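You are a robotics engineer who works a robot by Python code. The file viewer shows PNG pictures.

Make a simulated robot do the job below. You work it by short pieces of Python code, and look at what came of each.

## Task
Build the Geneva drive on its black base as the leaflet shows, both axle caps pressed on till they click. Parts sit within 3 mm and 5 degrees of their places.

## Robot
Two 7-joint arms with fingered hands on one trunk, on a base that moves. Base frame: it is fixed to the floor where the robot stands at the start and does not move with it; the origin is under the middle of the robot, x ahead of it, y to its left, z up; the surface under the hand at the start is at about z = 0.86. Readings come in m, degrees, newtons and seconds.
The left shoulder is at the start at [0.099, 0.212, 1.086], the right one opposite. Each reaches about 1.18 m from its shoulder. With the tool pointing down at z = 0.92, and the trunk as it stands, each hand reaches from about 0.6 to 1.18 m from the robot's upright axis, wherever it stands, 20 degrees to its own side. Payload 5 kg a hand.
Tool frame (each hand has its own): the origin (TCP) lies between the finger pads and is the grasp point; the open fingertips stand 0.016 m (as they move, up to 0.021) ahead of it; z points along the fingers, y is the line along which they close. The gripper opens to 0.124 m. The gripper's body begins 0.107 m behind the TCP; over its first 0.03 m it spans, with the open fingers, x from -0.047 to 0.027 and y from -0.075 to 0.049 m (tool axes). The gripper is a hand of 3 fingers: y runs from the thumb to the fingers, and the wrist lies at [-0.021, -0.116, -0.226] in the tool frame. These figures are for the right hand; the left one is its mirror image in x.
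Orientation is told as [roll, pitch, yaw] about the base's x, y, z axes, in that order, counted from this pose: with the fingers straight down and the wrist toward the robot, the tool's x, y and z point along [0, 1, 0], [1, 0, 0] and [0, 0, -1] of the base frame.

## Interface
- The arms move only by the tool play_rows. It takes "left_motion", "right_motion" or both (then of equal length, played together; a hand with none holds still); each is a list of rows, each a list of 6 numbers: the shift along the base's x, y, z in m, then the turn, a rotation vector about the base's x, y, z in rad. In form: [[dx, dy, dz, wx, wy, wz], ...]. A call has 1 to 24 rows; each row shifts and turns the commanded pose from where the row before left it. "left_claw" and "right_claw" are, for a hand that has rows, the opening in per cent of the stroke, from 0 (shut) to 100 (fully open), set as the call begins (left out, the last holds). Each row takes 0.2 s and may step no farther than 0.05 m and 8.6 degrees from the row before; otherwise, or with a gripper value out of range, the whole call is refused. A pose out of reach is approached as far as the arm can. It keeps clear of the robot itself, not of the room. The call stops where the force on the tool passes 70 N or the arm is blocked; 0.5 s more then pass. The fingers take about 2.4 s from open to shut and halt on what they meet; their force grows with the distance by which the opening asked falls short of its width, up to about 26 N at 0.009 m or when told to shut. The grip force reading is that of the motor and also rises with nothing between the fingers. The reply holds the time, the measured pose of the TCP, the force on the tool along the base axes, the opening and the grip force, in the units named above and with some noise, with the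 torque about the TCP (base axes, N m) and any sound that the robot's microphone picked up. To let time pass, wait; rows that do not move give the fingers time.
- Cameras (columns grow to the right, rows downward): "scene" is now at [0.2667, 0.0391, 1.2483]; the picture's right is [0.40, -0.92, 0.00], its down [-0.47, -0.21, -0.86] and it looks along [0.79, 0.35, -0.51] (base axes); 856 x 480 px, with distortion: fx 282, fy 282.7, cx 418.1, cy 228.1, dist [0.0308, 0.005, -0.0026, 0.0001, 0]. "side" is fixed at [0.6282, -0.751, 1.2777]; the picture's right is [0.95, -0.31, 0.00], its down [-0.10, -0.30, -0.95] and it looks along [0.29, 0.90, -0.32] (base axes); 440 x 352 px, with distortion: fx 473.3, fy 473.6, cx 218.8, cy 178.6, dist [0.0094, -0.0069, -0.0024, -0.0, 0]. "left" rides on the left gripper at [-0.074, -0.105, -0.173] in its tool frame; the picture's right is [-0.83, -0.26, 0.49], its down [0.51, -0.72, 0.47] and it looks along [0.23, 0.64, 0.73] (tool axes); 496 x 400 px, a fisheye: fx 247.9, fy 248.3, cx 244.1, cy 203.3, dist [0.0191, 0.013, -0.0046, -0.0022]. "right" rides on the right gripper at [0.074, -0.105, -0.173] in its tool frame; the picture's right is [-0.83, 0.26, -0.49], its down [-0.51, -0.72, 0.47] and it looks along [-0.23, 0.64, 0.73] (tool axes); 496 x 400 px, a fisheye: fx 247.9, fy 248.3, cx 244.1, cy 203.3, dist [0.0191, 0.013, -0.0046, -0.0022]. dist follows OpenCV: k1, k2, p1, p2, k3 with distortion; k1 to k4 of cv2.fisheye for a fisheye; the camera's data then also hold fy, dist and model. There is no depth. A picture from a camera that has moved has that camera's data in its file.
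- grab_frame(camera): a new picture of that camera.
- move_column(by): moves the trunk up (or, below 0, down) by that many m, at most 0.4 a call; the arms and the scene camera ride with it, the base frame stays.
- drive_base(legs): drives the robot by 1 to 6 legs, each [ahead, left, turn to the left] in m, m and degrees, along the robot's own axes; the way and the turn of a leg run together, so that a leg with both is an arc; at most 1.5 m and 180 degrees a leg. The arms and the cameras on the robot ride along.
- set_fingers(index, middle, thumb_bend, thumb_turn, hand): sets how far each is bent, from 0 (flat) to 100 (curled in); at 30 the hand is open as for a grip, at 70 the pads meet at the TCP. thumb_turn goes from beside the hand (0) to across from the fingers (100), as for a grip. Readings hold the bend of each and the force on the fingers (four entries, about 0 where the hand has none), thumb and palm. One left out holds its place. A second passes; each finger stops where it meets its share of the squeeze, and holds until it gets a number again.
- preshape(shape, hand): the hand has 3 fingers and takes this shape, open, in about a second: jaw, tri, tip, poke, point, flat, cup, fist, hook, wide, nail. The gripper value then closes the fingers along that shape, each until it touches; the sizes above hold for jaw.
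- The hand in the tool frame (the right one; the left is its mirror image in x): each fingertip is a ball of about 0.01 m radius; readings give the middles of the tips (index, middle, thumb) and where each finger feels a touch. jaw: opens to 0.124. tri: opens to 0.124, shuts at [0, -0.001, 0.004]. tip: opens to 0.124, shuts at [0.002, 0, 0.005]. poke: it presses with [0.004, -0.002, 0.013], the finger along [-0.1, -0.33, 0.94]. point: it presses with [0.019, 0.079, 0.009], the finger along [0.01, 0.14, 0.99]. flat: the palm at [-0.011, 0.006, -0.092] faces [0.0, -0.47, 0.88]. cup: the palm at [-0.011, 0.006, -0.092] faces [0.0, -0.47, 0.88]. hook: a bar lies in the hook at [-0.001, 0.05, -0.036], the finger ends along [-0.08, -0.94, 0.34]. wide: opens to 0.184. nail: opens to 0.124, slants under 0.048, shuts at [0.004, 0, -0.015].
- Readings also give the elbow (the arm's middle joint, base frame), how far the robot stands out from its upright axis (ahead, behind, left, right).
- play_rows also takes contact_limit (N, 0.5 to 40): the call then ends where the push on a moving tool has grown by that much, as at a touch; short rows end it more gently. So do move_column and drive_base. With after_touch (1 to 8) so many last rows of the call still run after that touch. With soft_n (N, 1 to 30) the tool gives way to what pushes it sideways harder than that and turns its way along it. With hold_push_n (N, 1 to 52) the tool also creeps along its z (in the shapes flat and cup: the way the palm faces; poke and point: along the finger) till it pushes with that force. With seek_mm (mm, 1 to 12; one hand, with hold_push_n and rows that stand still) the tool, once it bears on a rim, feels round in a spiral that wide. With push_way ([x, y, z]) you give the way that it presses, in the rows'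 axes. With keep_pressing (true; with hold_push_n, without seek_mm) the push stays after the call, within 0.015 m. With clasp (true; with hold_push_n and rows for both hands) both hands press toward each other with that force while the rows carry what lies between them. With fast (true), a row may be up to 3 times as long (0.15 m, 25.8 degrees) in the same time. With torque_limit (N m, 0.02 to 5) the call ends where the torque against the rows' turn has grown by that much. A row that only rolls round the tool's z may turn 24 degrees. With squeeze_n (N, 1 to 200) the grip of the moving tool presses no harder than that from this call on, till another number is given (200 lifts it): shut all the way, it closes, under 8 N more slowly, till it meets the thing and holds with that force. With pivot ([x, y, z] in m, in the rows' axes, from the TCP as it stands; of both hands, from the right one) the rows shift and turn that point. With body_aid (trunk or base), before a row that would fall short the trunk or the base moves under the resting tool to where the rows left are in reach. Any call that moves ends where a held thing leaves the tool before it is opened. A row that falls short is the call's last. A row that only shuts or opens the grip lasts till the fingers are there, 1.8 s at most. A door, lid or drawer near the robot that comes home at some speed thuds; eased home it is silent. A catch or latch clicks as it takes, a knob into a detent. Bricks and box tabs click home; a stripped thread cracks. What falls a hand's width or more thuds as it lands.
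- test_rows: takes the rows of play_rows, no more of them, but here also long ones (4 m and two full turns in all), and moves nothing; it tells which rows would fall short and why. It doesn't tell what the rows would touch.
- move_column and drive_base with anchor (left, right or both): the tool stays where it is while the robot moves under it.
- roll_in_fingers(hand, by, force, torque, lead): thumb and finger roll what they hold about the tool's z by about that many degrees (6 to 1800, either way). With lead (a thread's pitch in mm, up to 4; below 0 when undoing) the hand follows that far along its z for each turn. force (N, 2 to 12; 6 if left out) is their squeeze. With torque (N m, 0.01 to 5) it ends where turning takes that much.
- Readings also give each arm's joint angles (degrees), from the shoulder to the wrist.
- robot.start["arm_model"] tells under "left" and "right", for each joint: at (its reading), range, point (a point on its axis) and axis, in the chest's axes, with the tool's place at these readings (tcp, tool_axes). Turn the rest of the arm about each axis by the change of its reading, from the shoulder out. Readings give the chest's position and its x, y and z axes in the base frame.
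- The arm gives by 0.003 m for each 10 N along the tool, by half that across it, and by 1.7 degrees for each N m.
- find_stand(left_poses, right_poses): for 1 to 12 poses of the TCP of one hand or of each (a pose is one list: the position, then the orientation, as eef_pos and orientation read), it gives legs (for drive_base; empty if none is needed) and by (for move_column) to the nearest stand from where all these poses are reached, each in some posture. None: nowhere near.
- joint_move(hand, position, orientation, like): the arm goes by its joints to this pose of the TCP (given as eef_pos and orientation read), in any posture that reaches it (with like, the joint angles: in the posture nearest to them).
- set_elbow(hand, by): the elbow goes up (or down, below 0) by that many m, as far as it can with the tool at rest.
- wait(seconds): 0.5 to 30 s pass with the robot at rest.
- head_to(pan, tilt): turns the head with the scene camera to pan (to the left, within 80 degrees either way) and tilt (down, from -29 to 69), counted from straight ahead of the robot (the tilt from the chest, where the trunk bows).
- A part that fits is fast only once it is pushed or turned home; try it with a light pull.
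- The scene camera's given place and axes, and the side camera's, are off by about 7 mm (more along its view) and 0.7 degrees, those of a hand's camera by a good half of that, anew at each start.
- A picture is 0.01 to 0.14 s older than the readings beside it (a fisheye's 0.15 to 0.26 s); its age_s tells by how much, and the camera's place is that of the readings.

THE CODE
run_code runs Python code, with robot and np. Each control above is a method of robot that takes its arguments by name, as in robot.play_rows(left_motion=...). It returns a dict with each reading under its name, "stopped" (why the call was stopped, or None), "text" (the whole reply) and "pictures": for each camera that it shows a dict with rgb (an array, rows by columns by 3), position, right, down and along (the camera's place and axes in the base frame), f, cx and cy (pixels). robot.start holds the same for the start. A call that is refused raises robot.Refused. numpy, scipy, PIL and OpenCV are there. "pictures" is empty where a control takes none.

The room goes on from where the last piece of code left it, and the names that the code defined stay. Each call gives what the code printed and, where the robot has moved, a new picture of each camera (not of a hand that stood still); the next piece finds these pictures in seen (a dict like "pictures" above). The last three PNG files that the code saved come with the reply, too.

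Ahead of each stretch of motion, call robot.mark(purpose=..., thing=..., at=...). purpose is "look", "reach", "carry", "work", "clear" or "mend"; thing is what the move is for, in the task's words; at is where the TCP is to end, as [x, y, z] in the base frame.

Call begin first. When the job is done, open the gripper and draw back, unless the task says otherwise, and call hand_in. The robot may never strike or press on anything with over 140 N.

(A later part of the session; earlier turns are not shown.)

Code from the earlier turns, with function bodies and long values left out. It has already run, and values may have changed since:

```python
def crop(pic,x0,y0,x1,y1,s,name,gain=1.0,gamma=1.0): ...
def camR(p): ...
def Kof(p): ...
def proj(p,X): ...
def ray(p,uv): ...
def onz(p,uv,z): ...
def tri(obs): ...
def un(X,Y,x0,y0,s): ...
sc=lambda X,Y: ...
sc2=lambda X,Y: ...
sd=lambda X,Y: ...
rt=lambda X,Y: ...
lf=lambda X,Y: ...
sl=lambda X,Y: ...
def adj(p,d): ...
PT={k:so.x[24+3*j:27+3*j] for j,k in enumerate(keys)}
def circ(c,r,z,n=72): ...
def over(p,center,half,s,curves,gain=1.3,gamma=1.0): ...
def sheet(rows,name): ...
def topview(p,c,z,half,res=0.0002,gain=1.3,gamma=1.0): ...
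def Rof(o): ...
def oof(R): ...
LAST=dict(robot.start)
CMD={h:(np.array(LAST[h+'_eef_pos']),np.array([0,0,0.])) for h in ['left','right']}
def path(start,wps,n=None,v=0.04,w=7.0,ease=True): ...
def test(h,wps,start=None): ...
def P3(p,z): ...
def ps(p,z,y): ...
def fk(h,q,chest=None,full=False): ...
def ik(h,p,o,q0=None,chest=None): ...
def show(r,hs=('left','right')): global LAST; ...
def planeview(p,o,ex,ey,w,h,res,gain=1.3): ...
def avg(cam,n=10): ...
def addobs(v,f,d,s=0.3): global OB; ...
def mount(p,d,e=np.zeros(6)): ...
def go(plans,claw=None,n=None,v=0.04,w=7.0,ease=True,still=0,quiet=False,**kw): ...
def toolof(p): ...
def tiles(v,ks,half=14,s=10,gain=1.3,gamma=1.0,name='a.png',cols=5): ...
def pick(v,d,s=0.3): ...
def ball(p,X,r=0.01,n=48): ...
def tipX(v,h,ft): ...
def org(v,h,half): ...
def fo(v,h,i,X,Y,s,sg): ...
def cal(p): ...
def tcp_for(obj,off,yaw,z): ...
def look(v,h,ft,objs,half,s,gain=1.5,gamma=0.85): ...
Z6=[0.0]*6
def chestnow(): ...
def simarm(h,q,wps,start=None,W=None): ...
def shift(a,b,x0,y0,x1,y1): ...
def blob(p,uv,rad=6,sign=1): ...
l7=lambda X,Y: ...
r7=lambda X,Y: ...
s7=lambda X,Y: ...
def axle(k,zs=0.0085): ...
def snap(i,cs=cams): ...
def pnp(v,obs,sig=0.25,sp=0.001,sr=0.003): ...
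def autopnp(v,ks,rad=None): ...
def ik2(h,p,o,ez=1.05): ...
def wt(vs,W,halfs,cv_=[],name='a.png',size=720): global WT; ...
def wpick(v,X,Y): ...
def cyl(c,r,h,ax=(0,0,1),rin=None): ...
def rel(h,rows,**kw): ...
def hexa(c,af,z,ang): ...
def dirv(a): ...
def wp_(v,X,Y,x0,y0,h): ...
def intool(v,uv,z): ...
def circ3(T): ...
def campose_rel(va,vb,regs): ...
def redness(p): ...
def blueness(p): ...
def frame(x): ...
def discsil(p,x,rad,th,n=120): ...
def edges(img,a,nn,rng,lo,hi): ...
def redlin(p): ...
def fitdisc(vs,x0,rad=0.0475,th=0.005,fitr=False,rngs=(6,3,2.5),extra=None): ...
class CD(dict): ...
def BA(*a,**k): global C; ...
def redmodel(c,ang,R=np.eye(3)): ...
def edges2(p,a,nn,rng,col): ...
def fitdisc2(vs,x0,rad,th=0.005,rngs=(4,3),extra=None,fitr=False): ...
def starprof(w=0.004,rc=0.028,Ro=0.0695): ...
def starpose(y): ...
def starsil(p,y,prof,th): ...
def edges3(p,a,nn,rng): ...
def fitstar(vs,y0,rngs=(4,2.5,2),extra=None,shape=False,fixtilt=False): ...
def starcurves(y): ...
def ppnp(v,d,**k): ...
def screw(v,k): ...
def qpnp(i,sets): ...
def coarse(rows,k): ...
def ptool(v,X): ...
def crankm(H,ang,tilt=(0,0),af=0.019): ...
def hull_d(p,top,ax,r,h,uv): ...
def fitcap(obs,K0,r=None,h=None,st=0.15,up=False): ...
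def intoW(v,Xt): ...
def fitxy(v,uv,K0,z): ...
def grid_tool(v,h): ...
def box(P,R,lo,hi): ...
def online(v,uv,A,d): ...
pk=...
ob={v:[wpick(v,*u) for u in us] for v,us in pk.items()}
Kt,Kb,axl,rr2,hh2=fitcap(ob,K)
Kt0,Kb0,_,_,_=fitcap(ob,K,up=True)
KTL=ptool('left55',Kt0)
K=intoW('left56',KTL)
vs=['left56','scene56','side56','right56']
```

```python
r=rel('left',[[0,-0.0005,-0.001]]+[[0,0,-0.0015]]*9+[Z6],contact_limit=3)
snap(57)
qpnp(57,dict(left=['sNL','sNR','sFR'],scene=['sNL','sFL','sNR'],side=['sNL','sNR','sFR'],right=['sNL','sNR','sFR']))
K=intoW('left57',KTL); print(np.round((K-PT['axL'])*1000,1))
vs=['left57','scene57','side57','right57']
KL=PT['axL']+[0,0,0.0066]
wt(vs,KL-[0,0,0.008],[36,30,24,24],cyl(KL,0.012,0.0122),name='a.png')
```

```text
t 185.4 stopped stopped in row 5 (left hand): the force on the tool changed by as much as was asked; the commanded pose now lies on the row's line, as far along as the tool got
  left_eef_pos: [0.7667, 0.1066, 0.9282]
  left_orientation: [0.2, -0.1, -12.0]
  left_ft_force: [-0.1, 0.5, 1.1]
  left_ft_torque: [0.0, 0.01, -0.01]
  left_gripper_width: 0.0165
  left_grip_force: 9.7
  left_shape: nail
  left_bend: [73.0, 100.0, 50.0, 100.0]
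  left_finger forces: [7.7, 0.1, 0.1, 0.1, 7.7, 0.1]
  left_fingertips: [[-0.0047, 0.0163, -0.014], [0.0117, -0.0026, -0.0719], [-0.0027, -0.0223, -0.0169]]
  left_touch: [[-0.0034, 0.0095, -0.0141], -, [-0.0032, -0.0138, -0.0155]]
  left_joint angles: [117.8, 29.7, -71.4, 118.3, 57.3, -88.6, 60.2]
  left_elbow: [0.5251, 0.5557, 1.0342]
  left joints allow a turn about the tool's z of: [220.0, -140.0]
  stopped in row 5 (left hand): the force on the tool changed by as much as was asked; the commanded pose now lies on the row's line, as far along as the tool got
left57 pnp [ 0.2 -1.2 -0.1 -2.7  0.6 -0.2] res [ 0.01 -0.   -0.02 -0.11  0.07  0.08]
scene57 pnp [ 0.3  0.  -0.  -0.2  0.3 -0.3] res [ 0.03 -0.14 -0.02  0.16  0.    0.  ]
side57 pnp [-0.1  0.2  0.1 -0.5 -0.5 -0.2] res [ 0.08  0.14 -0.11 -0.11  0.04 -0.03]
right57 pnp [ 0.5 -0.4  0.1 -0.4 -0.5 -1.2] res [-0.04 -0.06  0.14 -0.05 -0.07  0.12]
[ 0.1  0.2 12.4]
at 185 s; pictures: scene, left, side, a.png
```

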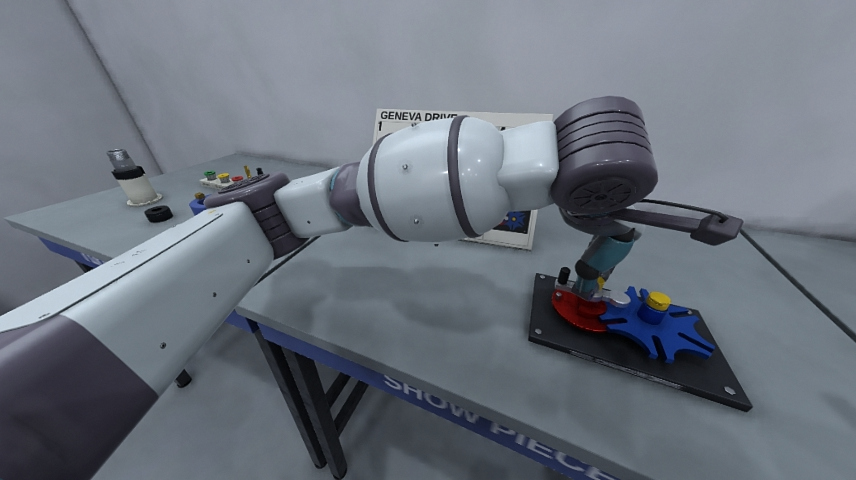

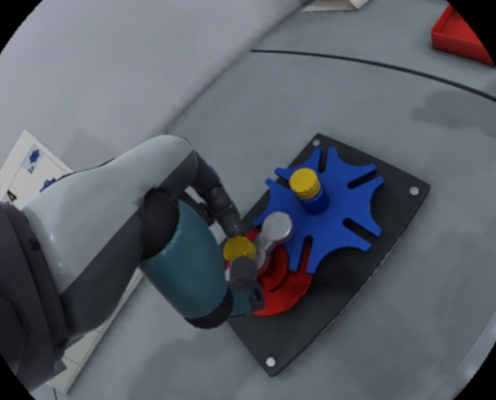

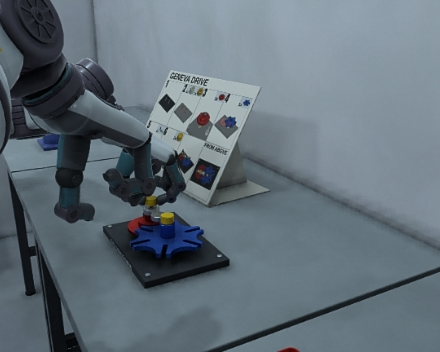

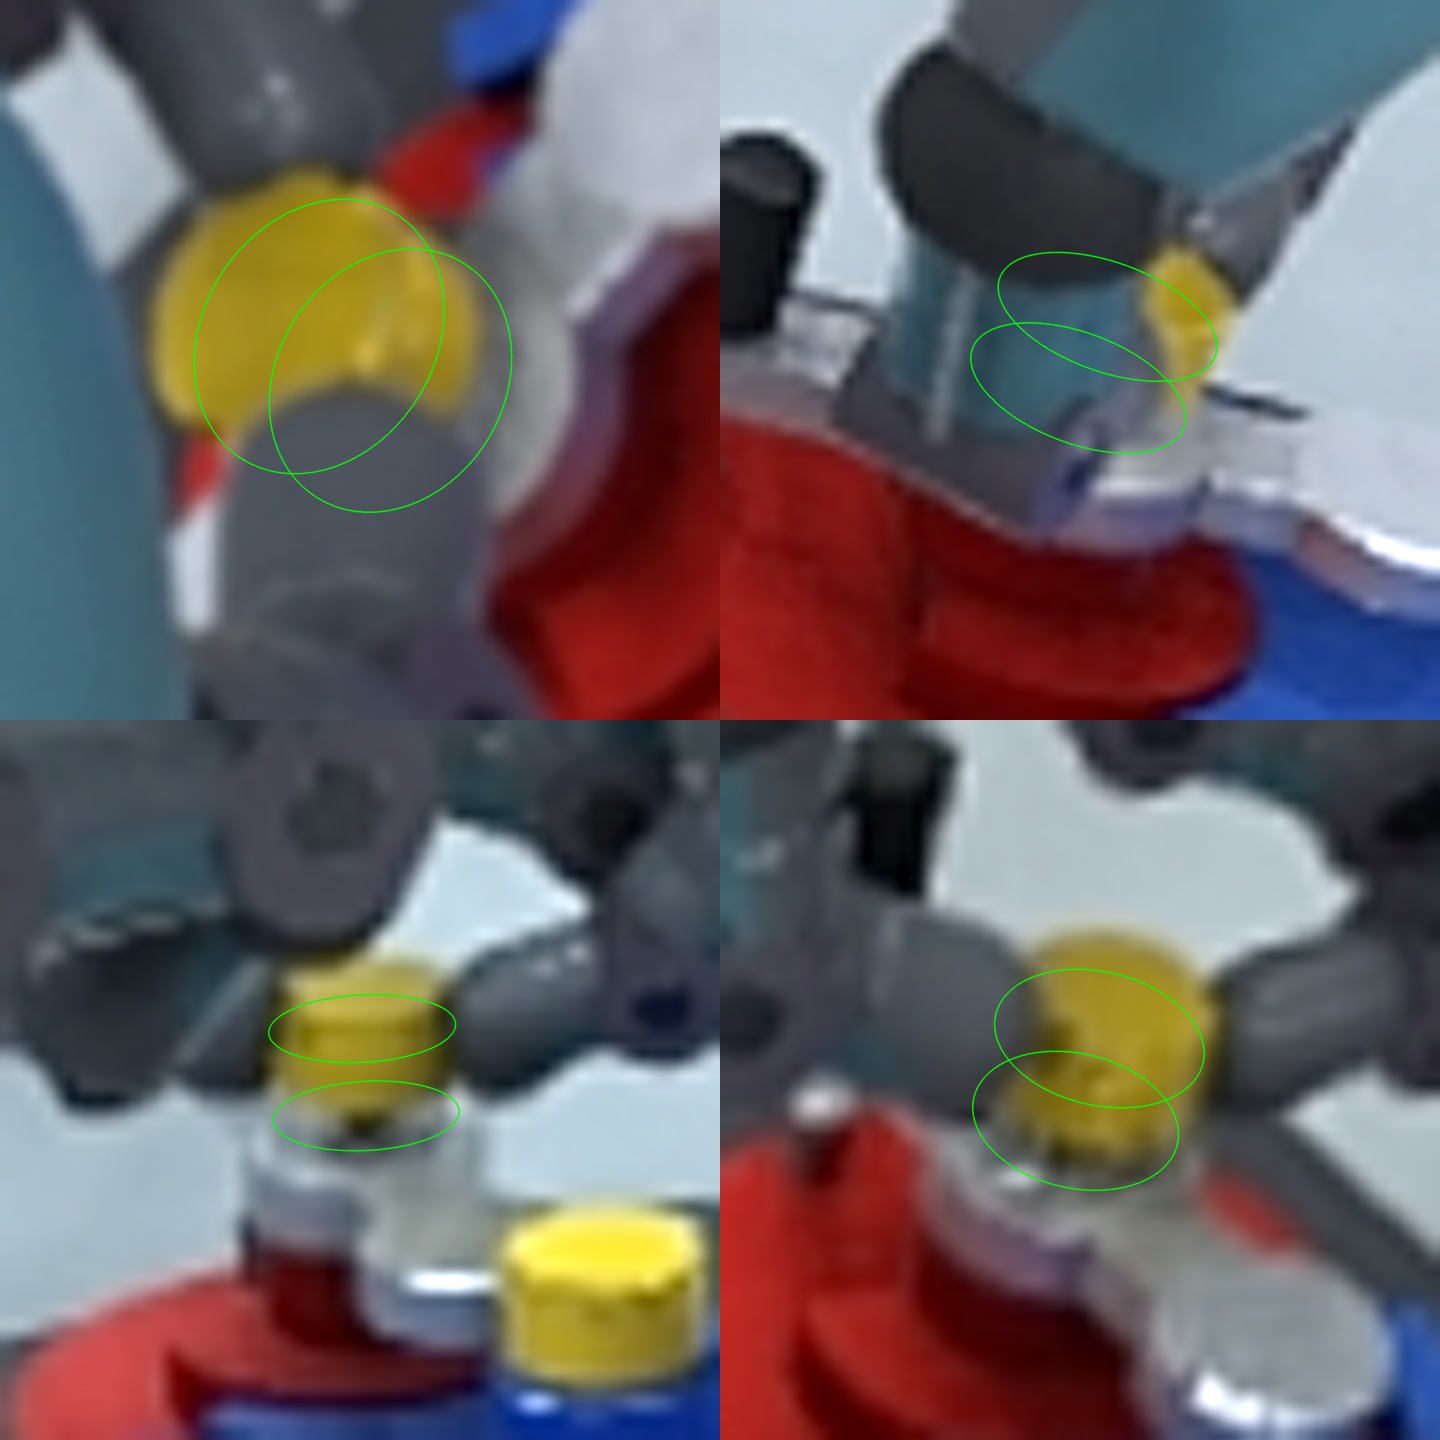

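```python
wt(vs,K-[0,0,0.008],[24,18,18,18],[],name='a.png')
wt(vs,K-[0,0,0.008],[24,18,18,18],cyl(np.r_[PT['axL'][:2],K[2]],0.012,0.0122)+axle('axL')[:2],name='b.png')
```

```text
at 185 s; pictures: a.png, b.png
```

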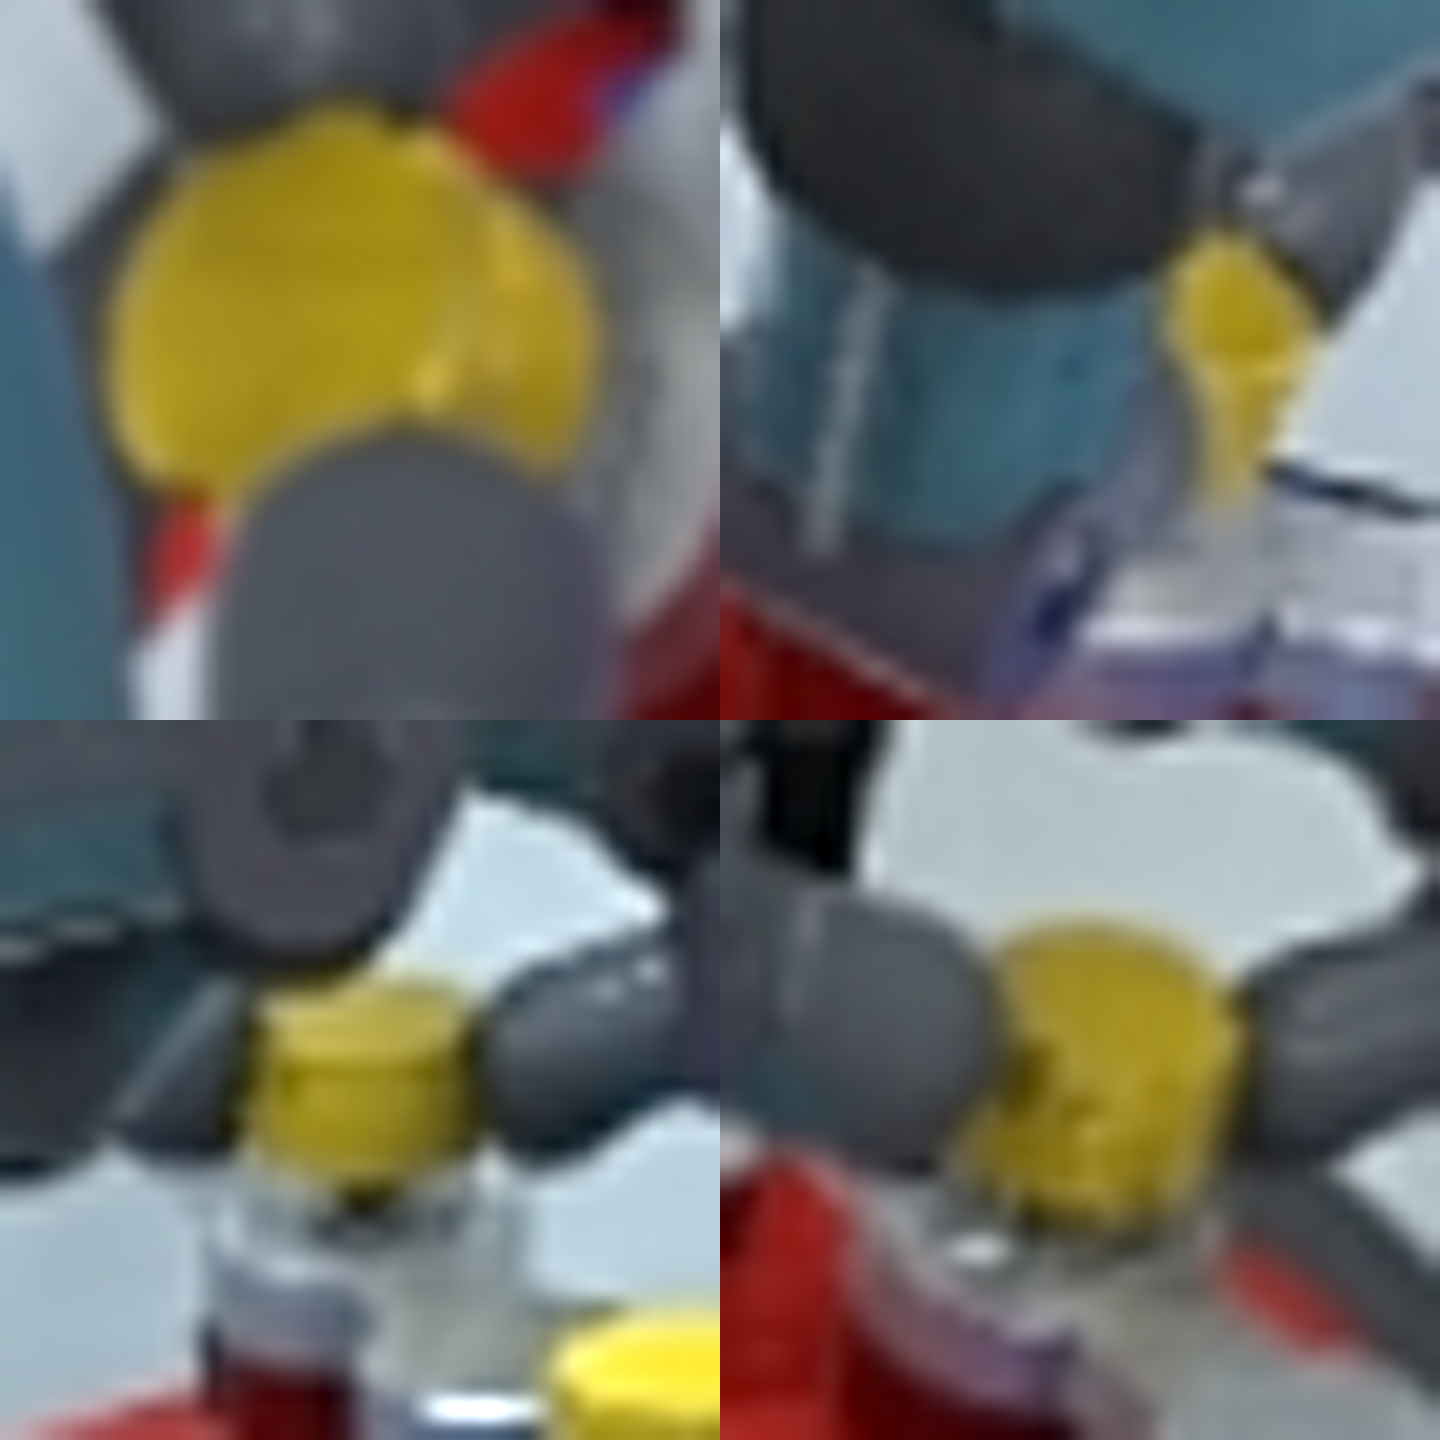

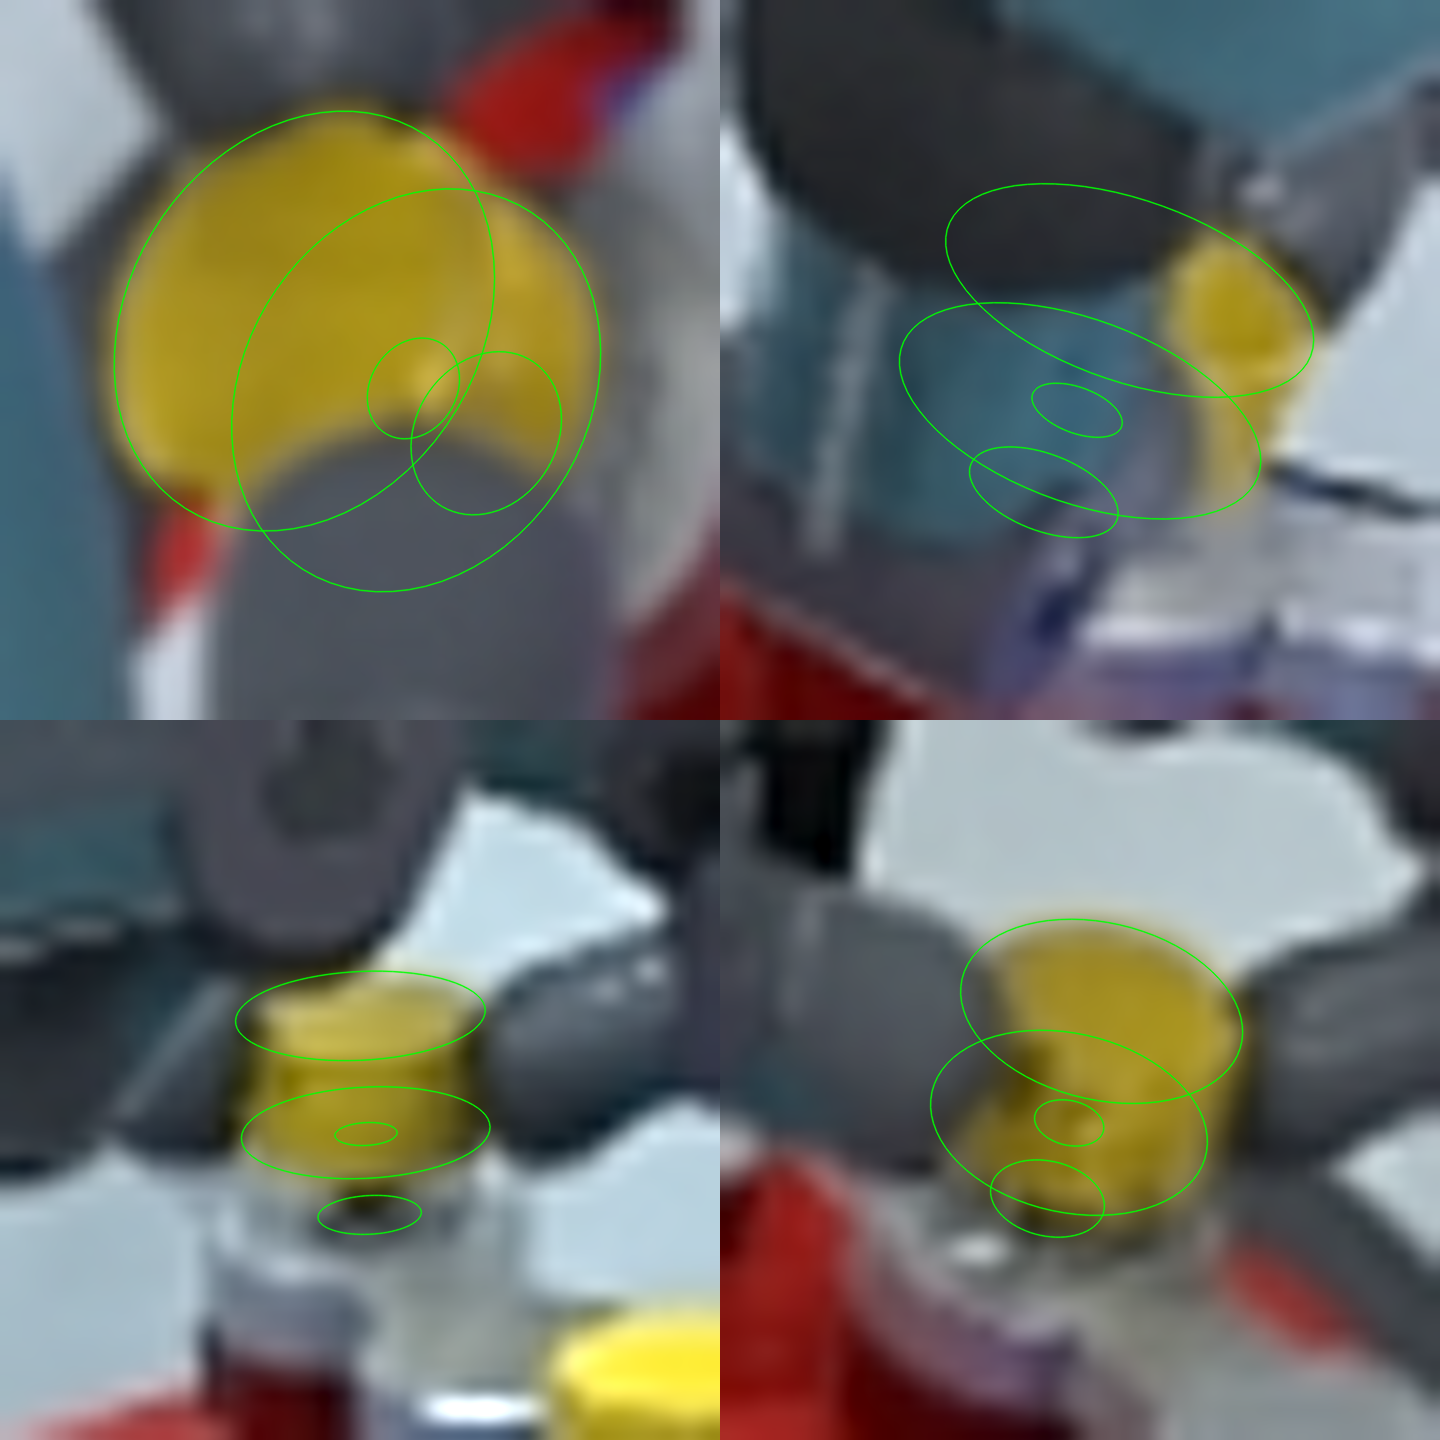

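```python
p0=CMD['left'][0]
robot.mark(purpose='work',thing='yellow axle cap',at=[p0[0],p0[1],0.922])
r=rel('left',[Z6]*3,hold_push_n=6,seek_mm=2,squeeze_n=15)
snap(58)
qpnp(58,dict(left=['sNL','sNR','sFR'],scene=['sNL','sFL','sNR'],side=['sNL','sNR','sFR'],right=['sNL','sNR','sFR']))
K=intoW('left58',KTL); print(np.round((K-PT['axL'])*1000,1))
vs=['left58','scene58','side58','right58']
wt(vs,KL-[0,0,0.008],[36,30,24,24],cyl(KL,0.012,0.0122),name='a.png')
```

```text
t 203.3 stopped None
  left_eef_pos: [0.7688, 0.1066, 0.9211]
  left_orientation: [0.0, -0.5, -12.0]
  left_ft_force: [-1.2, -2.0, 5.6]
  left_mean force: [-0.8, 0.33, 4.34]
  left_ft_torque: [0.02, -0.02, 0.01]
  left_gripper_width: 0.0166
  left_grip_force: 14.6
  left_shape: nail
  left_bend: [74.0, 100.0, 50.0, 100.0]
  left_finger forces: [12.8, 0.0, 0.0, 0.0, 14.2, 0.1]
  left_fingertips: [[-0.006, 0.0146, -0.0159], [0.0117, -0.0026, -0.0719], [-0.0043, -0.0219, -0.0174]]
  left_touch: [[-0.0033, 0.0085, -0.0125], -, [-0.0039, -0.0153, -0.0174]]
  left_joint angles: [115.8, 29.5, -70.4, 118.5, 55.5, -88.9, 59.5]
  left_elbow: [0.5243, 0.5571, 1.0145]
  left joints allow a turn about the tool's z of: [220.0, -150.0]
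  the left tool went since the first touch: [0.0005, 0.0003, -0.0026]
left58 pnp [-0.1 -0.5  1.1 -1.3  1.5  1.7] res [-0.06  0.11 -0.03 -0.24  0.1   0.13]
scene58 pnp [ 0.2  0.   0.  -0.2  0.2 -0.2] res [ 0.03 -0.13 -0.03  0.13  0.01  0.  ]
side58 pnp [-0.1  0.2  0.1 -0.6 -0.6 -0.1] res [ 0.08  0.16 -0.12 -0.11  0.04 -0.03]
right58 pnp [-0.1 -0.8  0.  -1.1  1.2 -2. ] res [-0.04 -0.12  0.08  0.07 -0.02  0.11]
[0.9 0.  4.3]
at 203 s; pictures: scene, left, side, a.png
```

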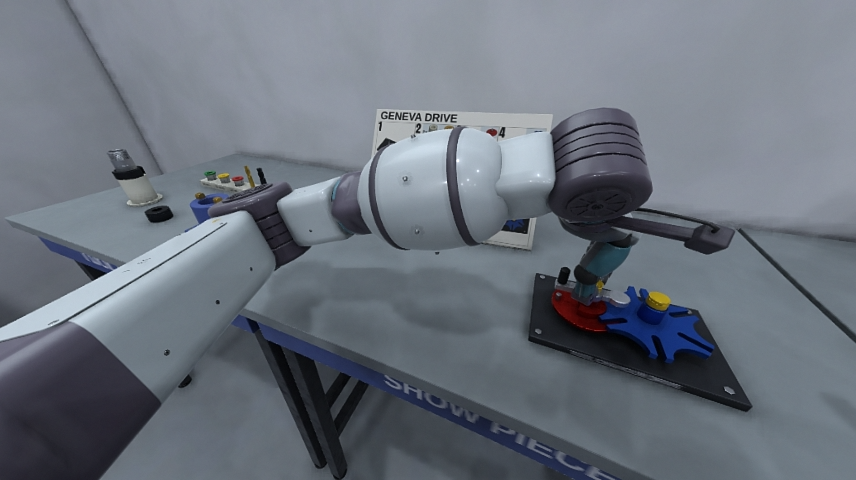

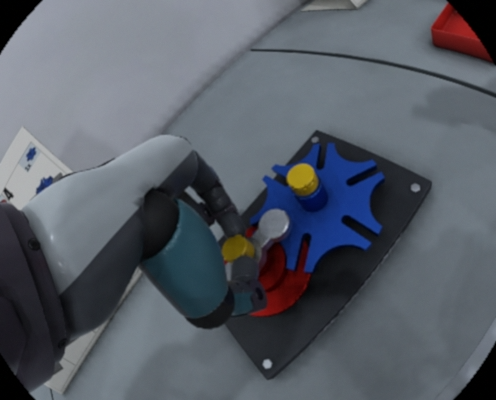

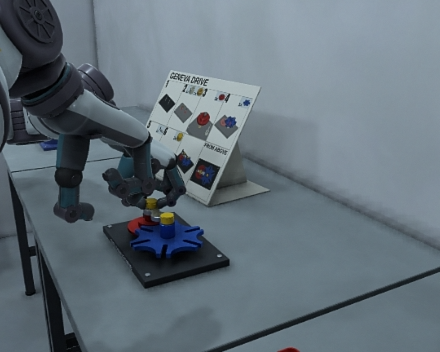

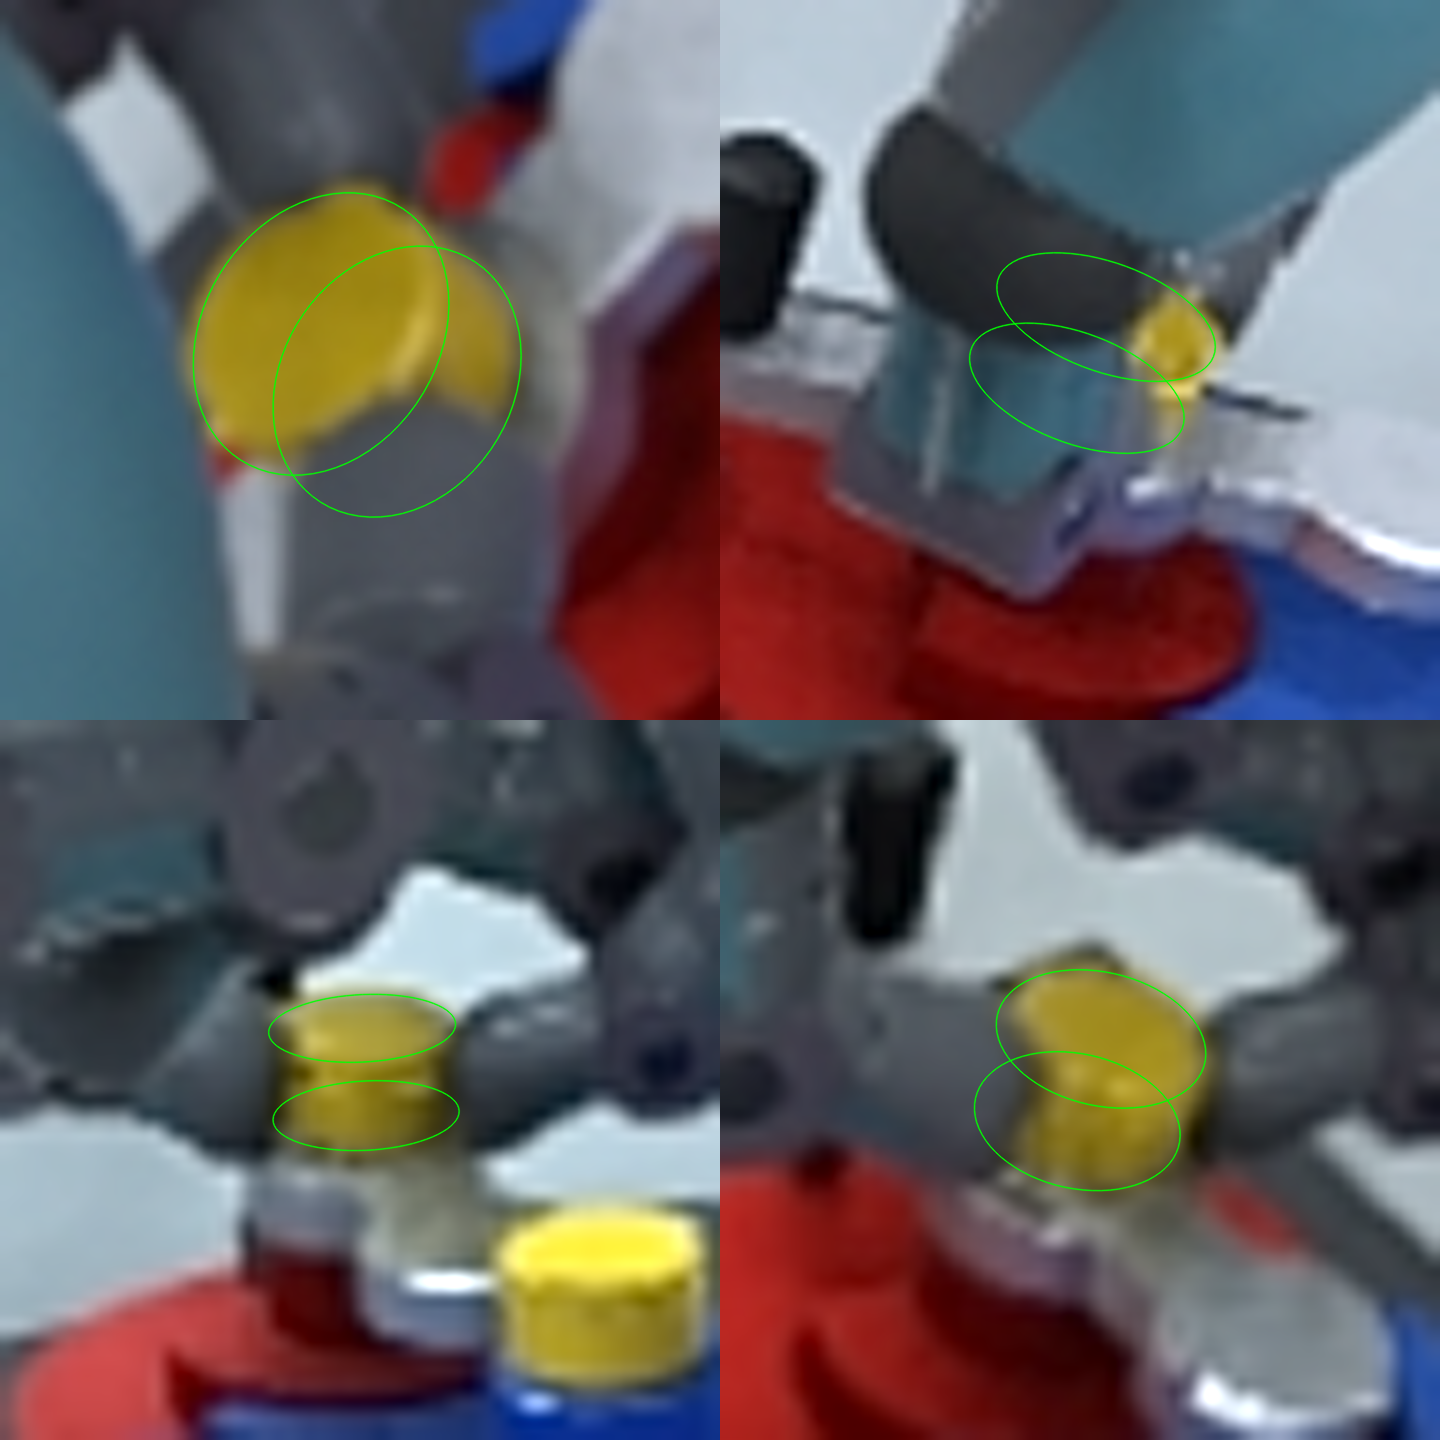

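```python
robot.mark(purpose='work',thing='yellow axle cap',at=[p0[0]-0.002,p0[1],0.932])
r=rel('left',[[0,0,0.001],[0,0,0.001],[0,0,0.003],[0,0,0.006],[0,0,0.007],[0,0,0.004]],left_claw=27)
r=rel('left',[[-0.0015,0.0003,0],[-0.0015,0.0003,0]]+[Z6]*3,left_claw=0,squeeze_n=200)
snap(59)
qpnp(59,dict(left=['sNL','sNR','sFR'],scene=['sNL','sFL','sNR'],side=['sNL','sNR','sFR'],right=['sNL','sNR','sFR']))
vs=['left59','scene59','side59','right59']
wt(vs,KL,[45,36,30,30],cyl(KL,0.012,0.0122),name='a.png')
for t in LAST['left_fingertips']: print(np.round((intoW('left59',np.array(t))-PT['axL'])*1000,1))
```

```text
t 204.9 stopped None
  left_eef_pos: [0.7698, 0.1086, 0.9401]
  left_orientation: [0.1, -0.1, -11.9]
  left_ft_force: [-0.2, 0.3, 0.5]
  left_ft_torque: [-0.04, -0.01, -0.01]
  left_gripper_width: 0.0343
  left_grip_force: 0.0
  left_shape: nail
  left_bend: [70.0, 93.0, 50.0, 100.0]
  left_finger forces: [0.1, 0.1, 0.0, 0.0, 0.0, 0.0]
  left_fingertips: [[-0.0042, 0.0271, -0.0141], [0.012, -0.0044, -0.0571], [-0.0029, -0.0281, -0.0173]]
  left_joint angles: [116.9, 29.3, -69.1, 118.1, 57.3, -90.2, 59.0]
  left_elbow: [0.5278, 0.5525, 1.0263]
  left joints allow a turn about the tool's z of: [220.0, -140.0]
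t 206.4 stopped None
  left_eef_pos: [0.767, 0.1103, 0.9401]
  left_orientation: [0.1, -0.1, -11.9]
  left_ft_force: [0.4, 0.5, 0.4]
  left_mean force: [-0.29, -0.08, -0.03]
  left_ft_torque: [0.02, -0.02, -0.01]
  left_gripper_width: 0.0024
  left_grip_force: 0.1
  left_shape: nail
  left_bend: [75.0, 93.0, 50.0, 100.0]
  left_finger forces: [0.0, 0.0, 0.1, 0.0, 0.1, 0.0]
  left_fingertips: [[-0.0066, 0.0082, -0.014], [0.012, -0.0044, -0.0571], [-0.0035, -0.0161, -0.0162]]
  left_joint angles: [116.9, 29.5, -69.0, 118.5, 57.3, -90.3, 59.1]
  left_elbow: [0.5265, 0.5529, 1.0258]
  left joints allow a turn about the tool's z of: [220.0, -140.0]
left59 pnp [ 0.1 -0.4 -0.  -1.   1.6  1.4] res [-0.02 -0.    0.05 -0.16 -0.01  0.19]
scene59 pnp [ 0.2  0.   0.1 -0.2  0.3 -0.3] res [ 0.03 -0.16 -0.04  0.16  0.01  0.01]
side59 pnp [-0.1  0.2  0.1 -0.4 -0.5 -0.2] res [ 0.08  0.13 -0.12 -0.09  0.04 -0.03]
right59 pnp [ 0.2  0.1 -0.2  0.1  0.7 -0.7] res [ 0.01 -0.01  0.03 -0.09 -0.05  0.12]
[ 7.7 -3.6 19.6]
[-0.8 17.1 62.7]
[-15.5   4.4  21.8]
at 206 s; pictures: scene, left, side, a.png
```

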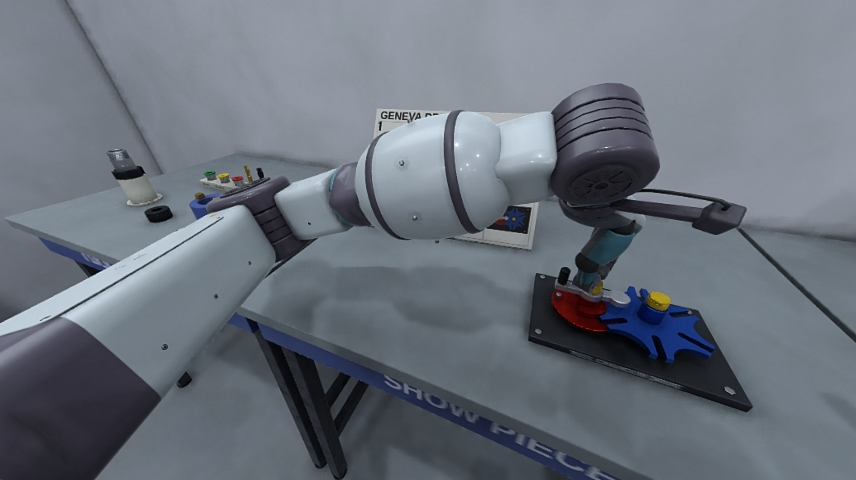

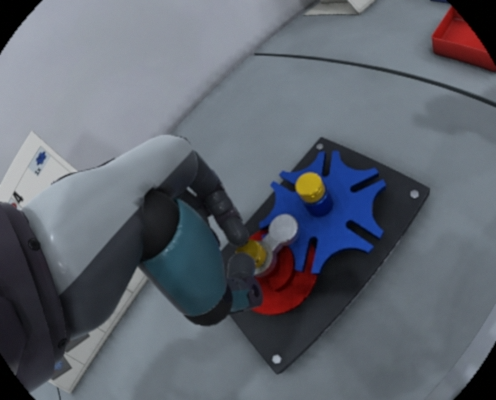

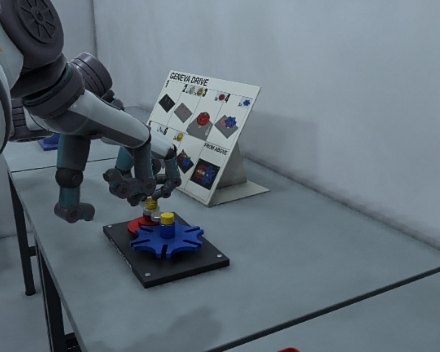

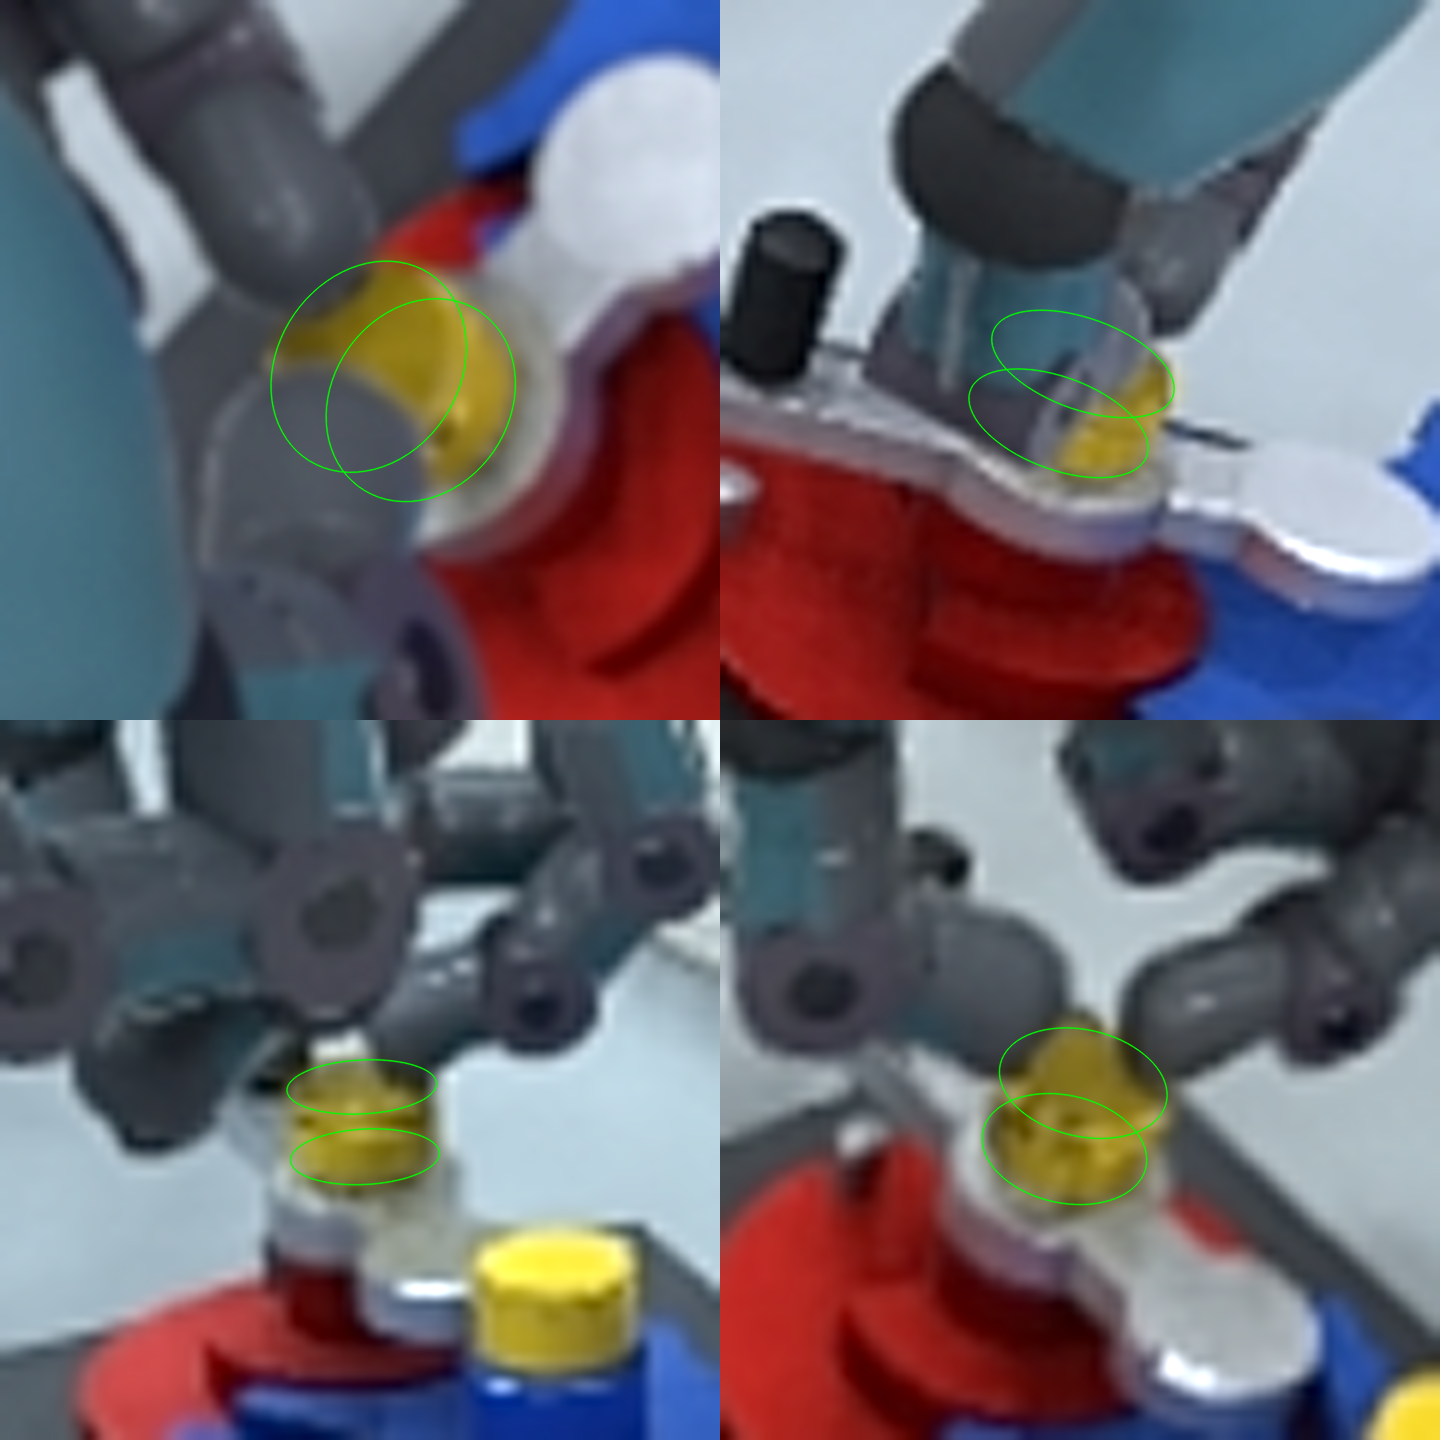

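```python
r=rel('left',[Z6]*12,hold_push_n=25)
snap(60)
qpnp(60,dict(left=['sNL','sNR','sFR'],scene=['sNL','sFL','sNR'],side=['sNL','sNR','sFR'],right=['sNL','sNR','sFR']))
vs=['left60','scene60','side60','right60']
wt(vs,KL,[45,36,30,30],cyl(KL,0.012,0.0122),name='a.png')
for t in LAST['left_fingertips']: print(np.round((intoW('left60',np.array(t))-PT['axL'])*1000,1))
```

```text
t 209.1 stopped None
  left_eef_pos: [0.7672, 0.1098, 0.9336]
  left_orientation: [-0.3, -0.9, -11.9]
  left_ft_force: [4.0, -1.1, 24.2]
  left_mean force: [2.3, -0.29, 19.95]
  left_ft_torque: [-0.17, 0.06, 0.03]
  left_gripper_width: 0.0
  left_grip_force: 26.4
  left_shape: nail
  left_bend: [77.0, 100.0, 54.0, 100.0]
  left_finger forces: [0.1, 0.0, 0.0, 0.0, 0.0, 0.0]
  left_fingertips: [[-0.0068, 0.0044, -0.0159], [0.0119, -0.0025, -0.0709], [-0.0032, -0.0094, -0.018]]
  left_joint angles: [115.9, 29.7, -69.0, 118.7, 56.1, -89.5, 59.2]
  left_elbow: [0.5249, 0.5574, 1.0192]
  left joints allow a turn about the tool's z of: [220.0, -150.0]
  heard: snap
left60 pnp [-0.3 -0.5 -0.5 -0.9  1.9 -0.2] res [ 0.01  0.   -0.03 -0.06  0.07  0.08]
scene60 pnp [-0.2  0.1  0.4  0.   0.1 -0. ] res [-0.02 -0.12 -0.1   0.07  0.05  0.03]
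side60 pnp [-0.1  0.2  0.1 -0.5 -0.5 -0.1] res [ 0.08  0.14 -0.13 -0.1   0.05 -0.04]
right60 pnp [-0.3 -1.1  0.3 -1.6  0.8 -1.1] res [-0.14 -0.12  0.12  0.11  0.04  0.07]
[ 4.5 -3.2 15.9]
[ 0.9 17.  70.7]
[-8.3  3.2 17.8]
at 209 s; pictures: scene, left, side, a.png
```

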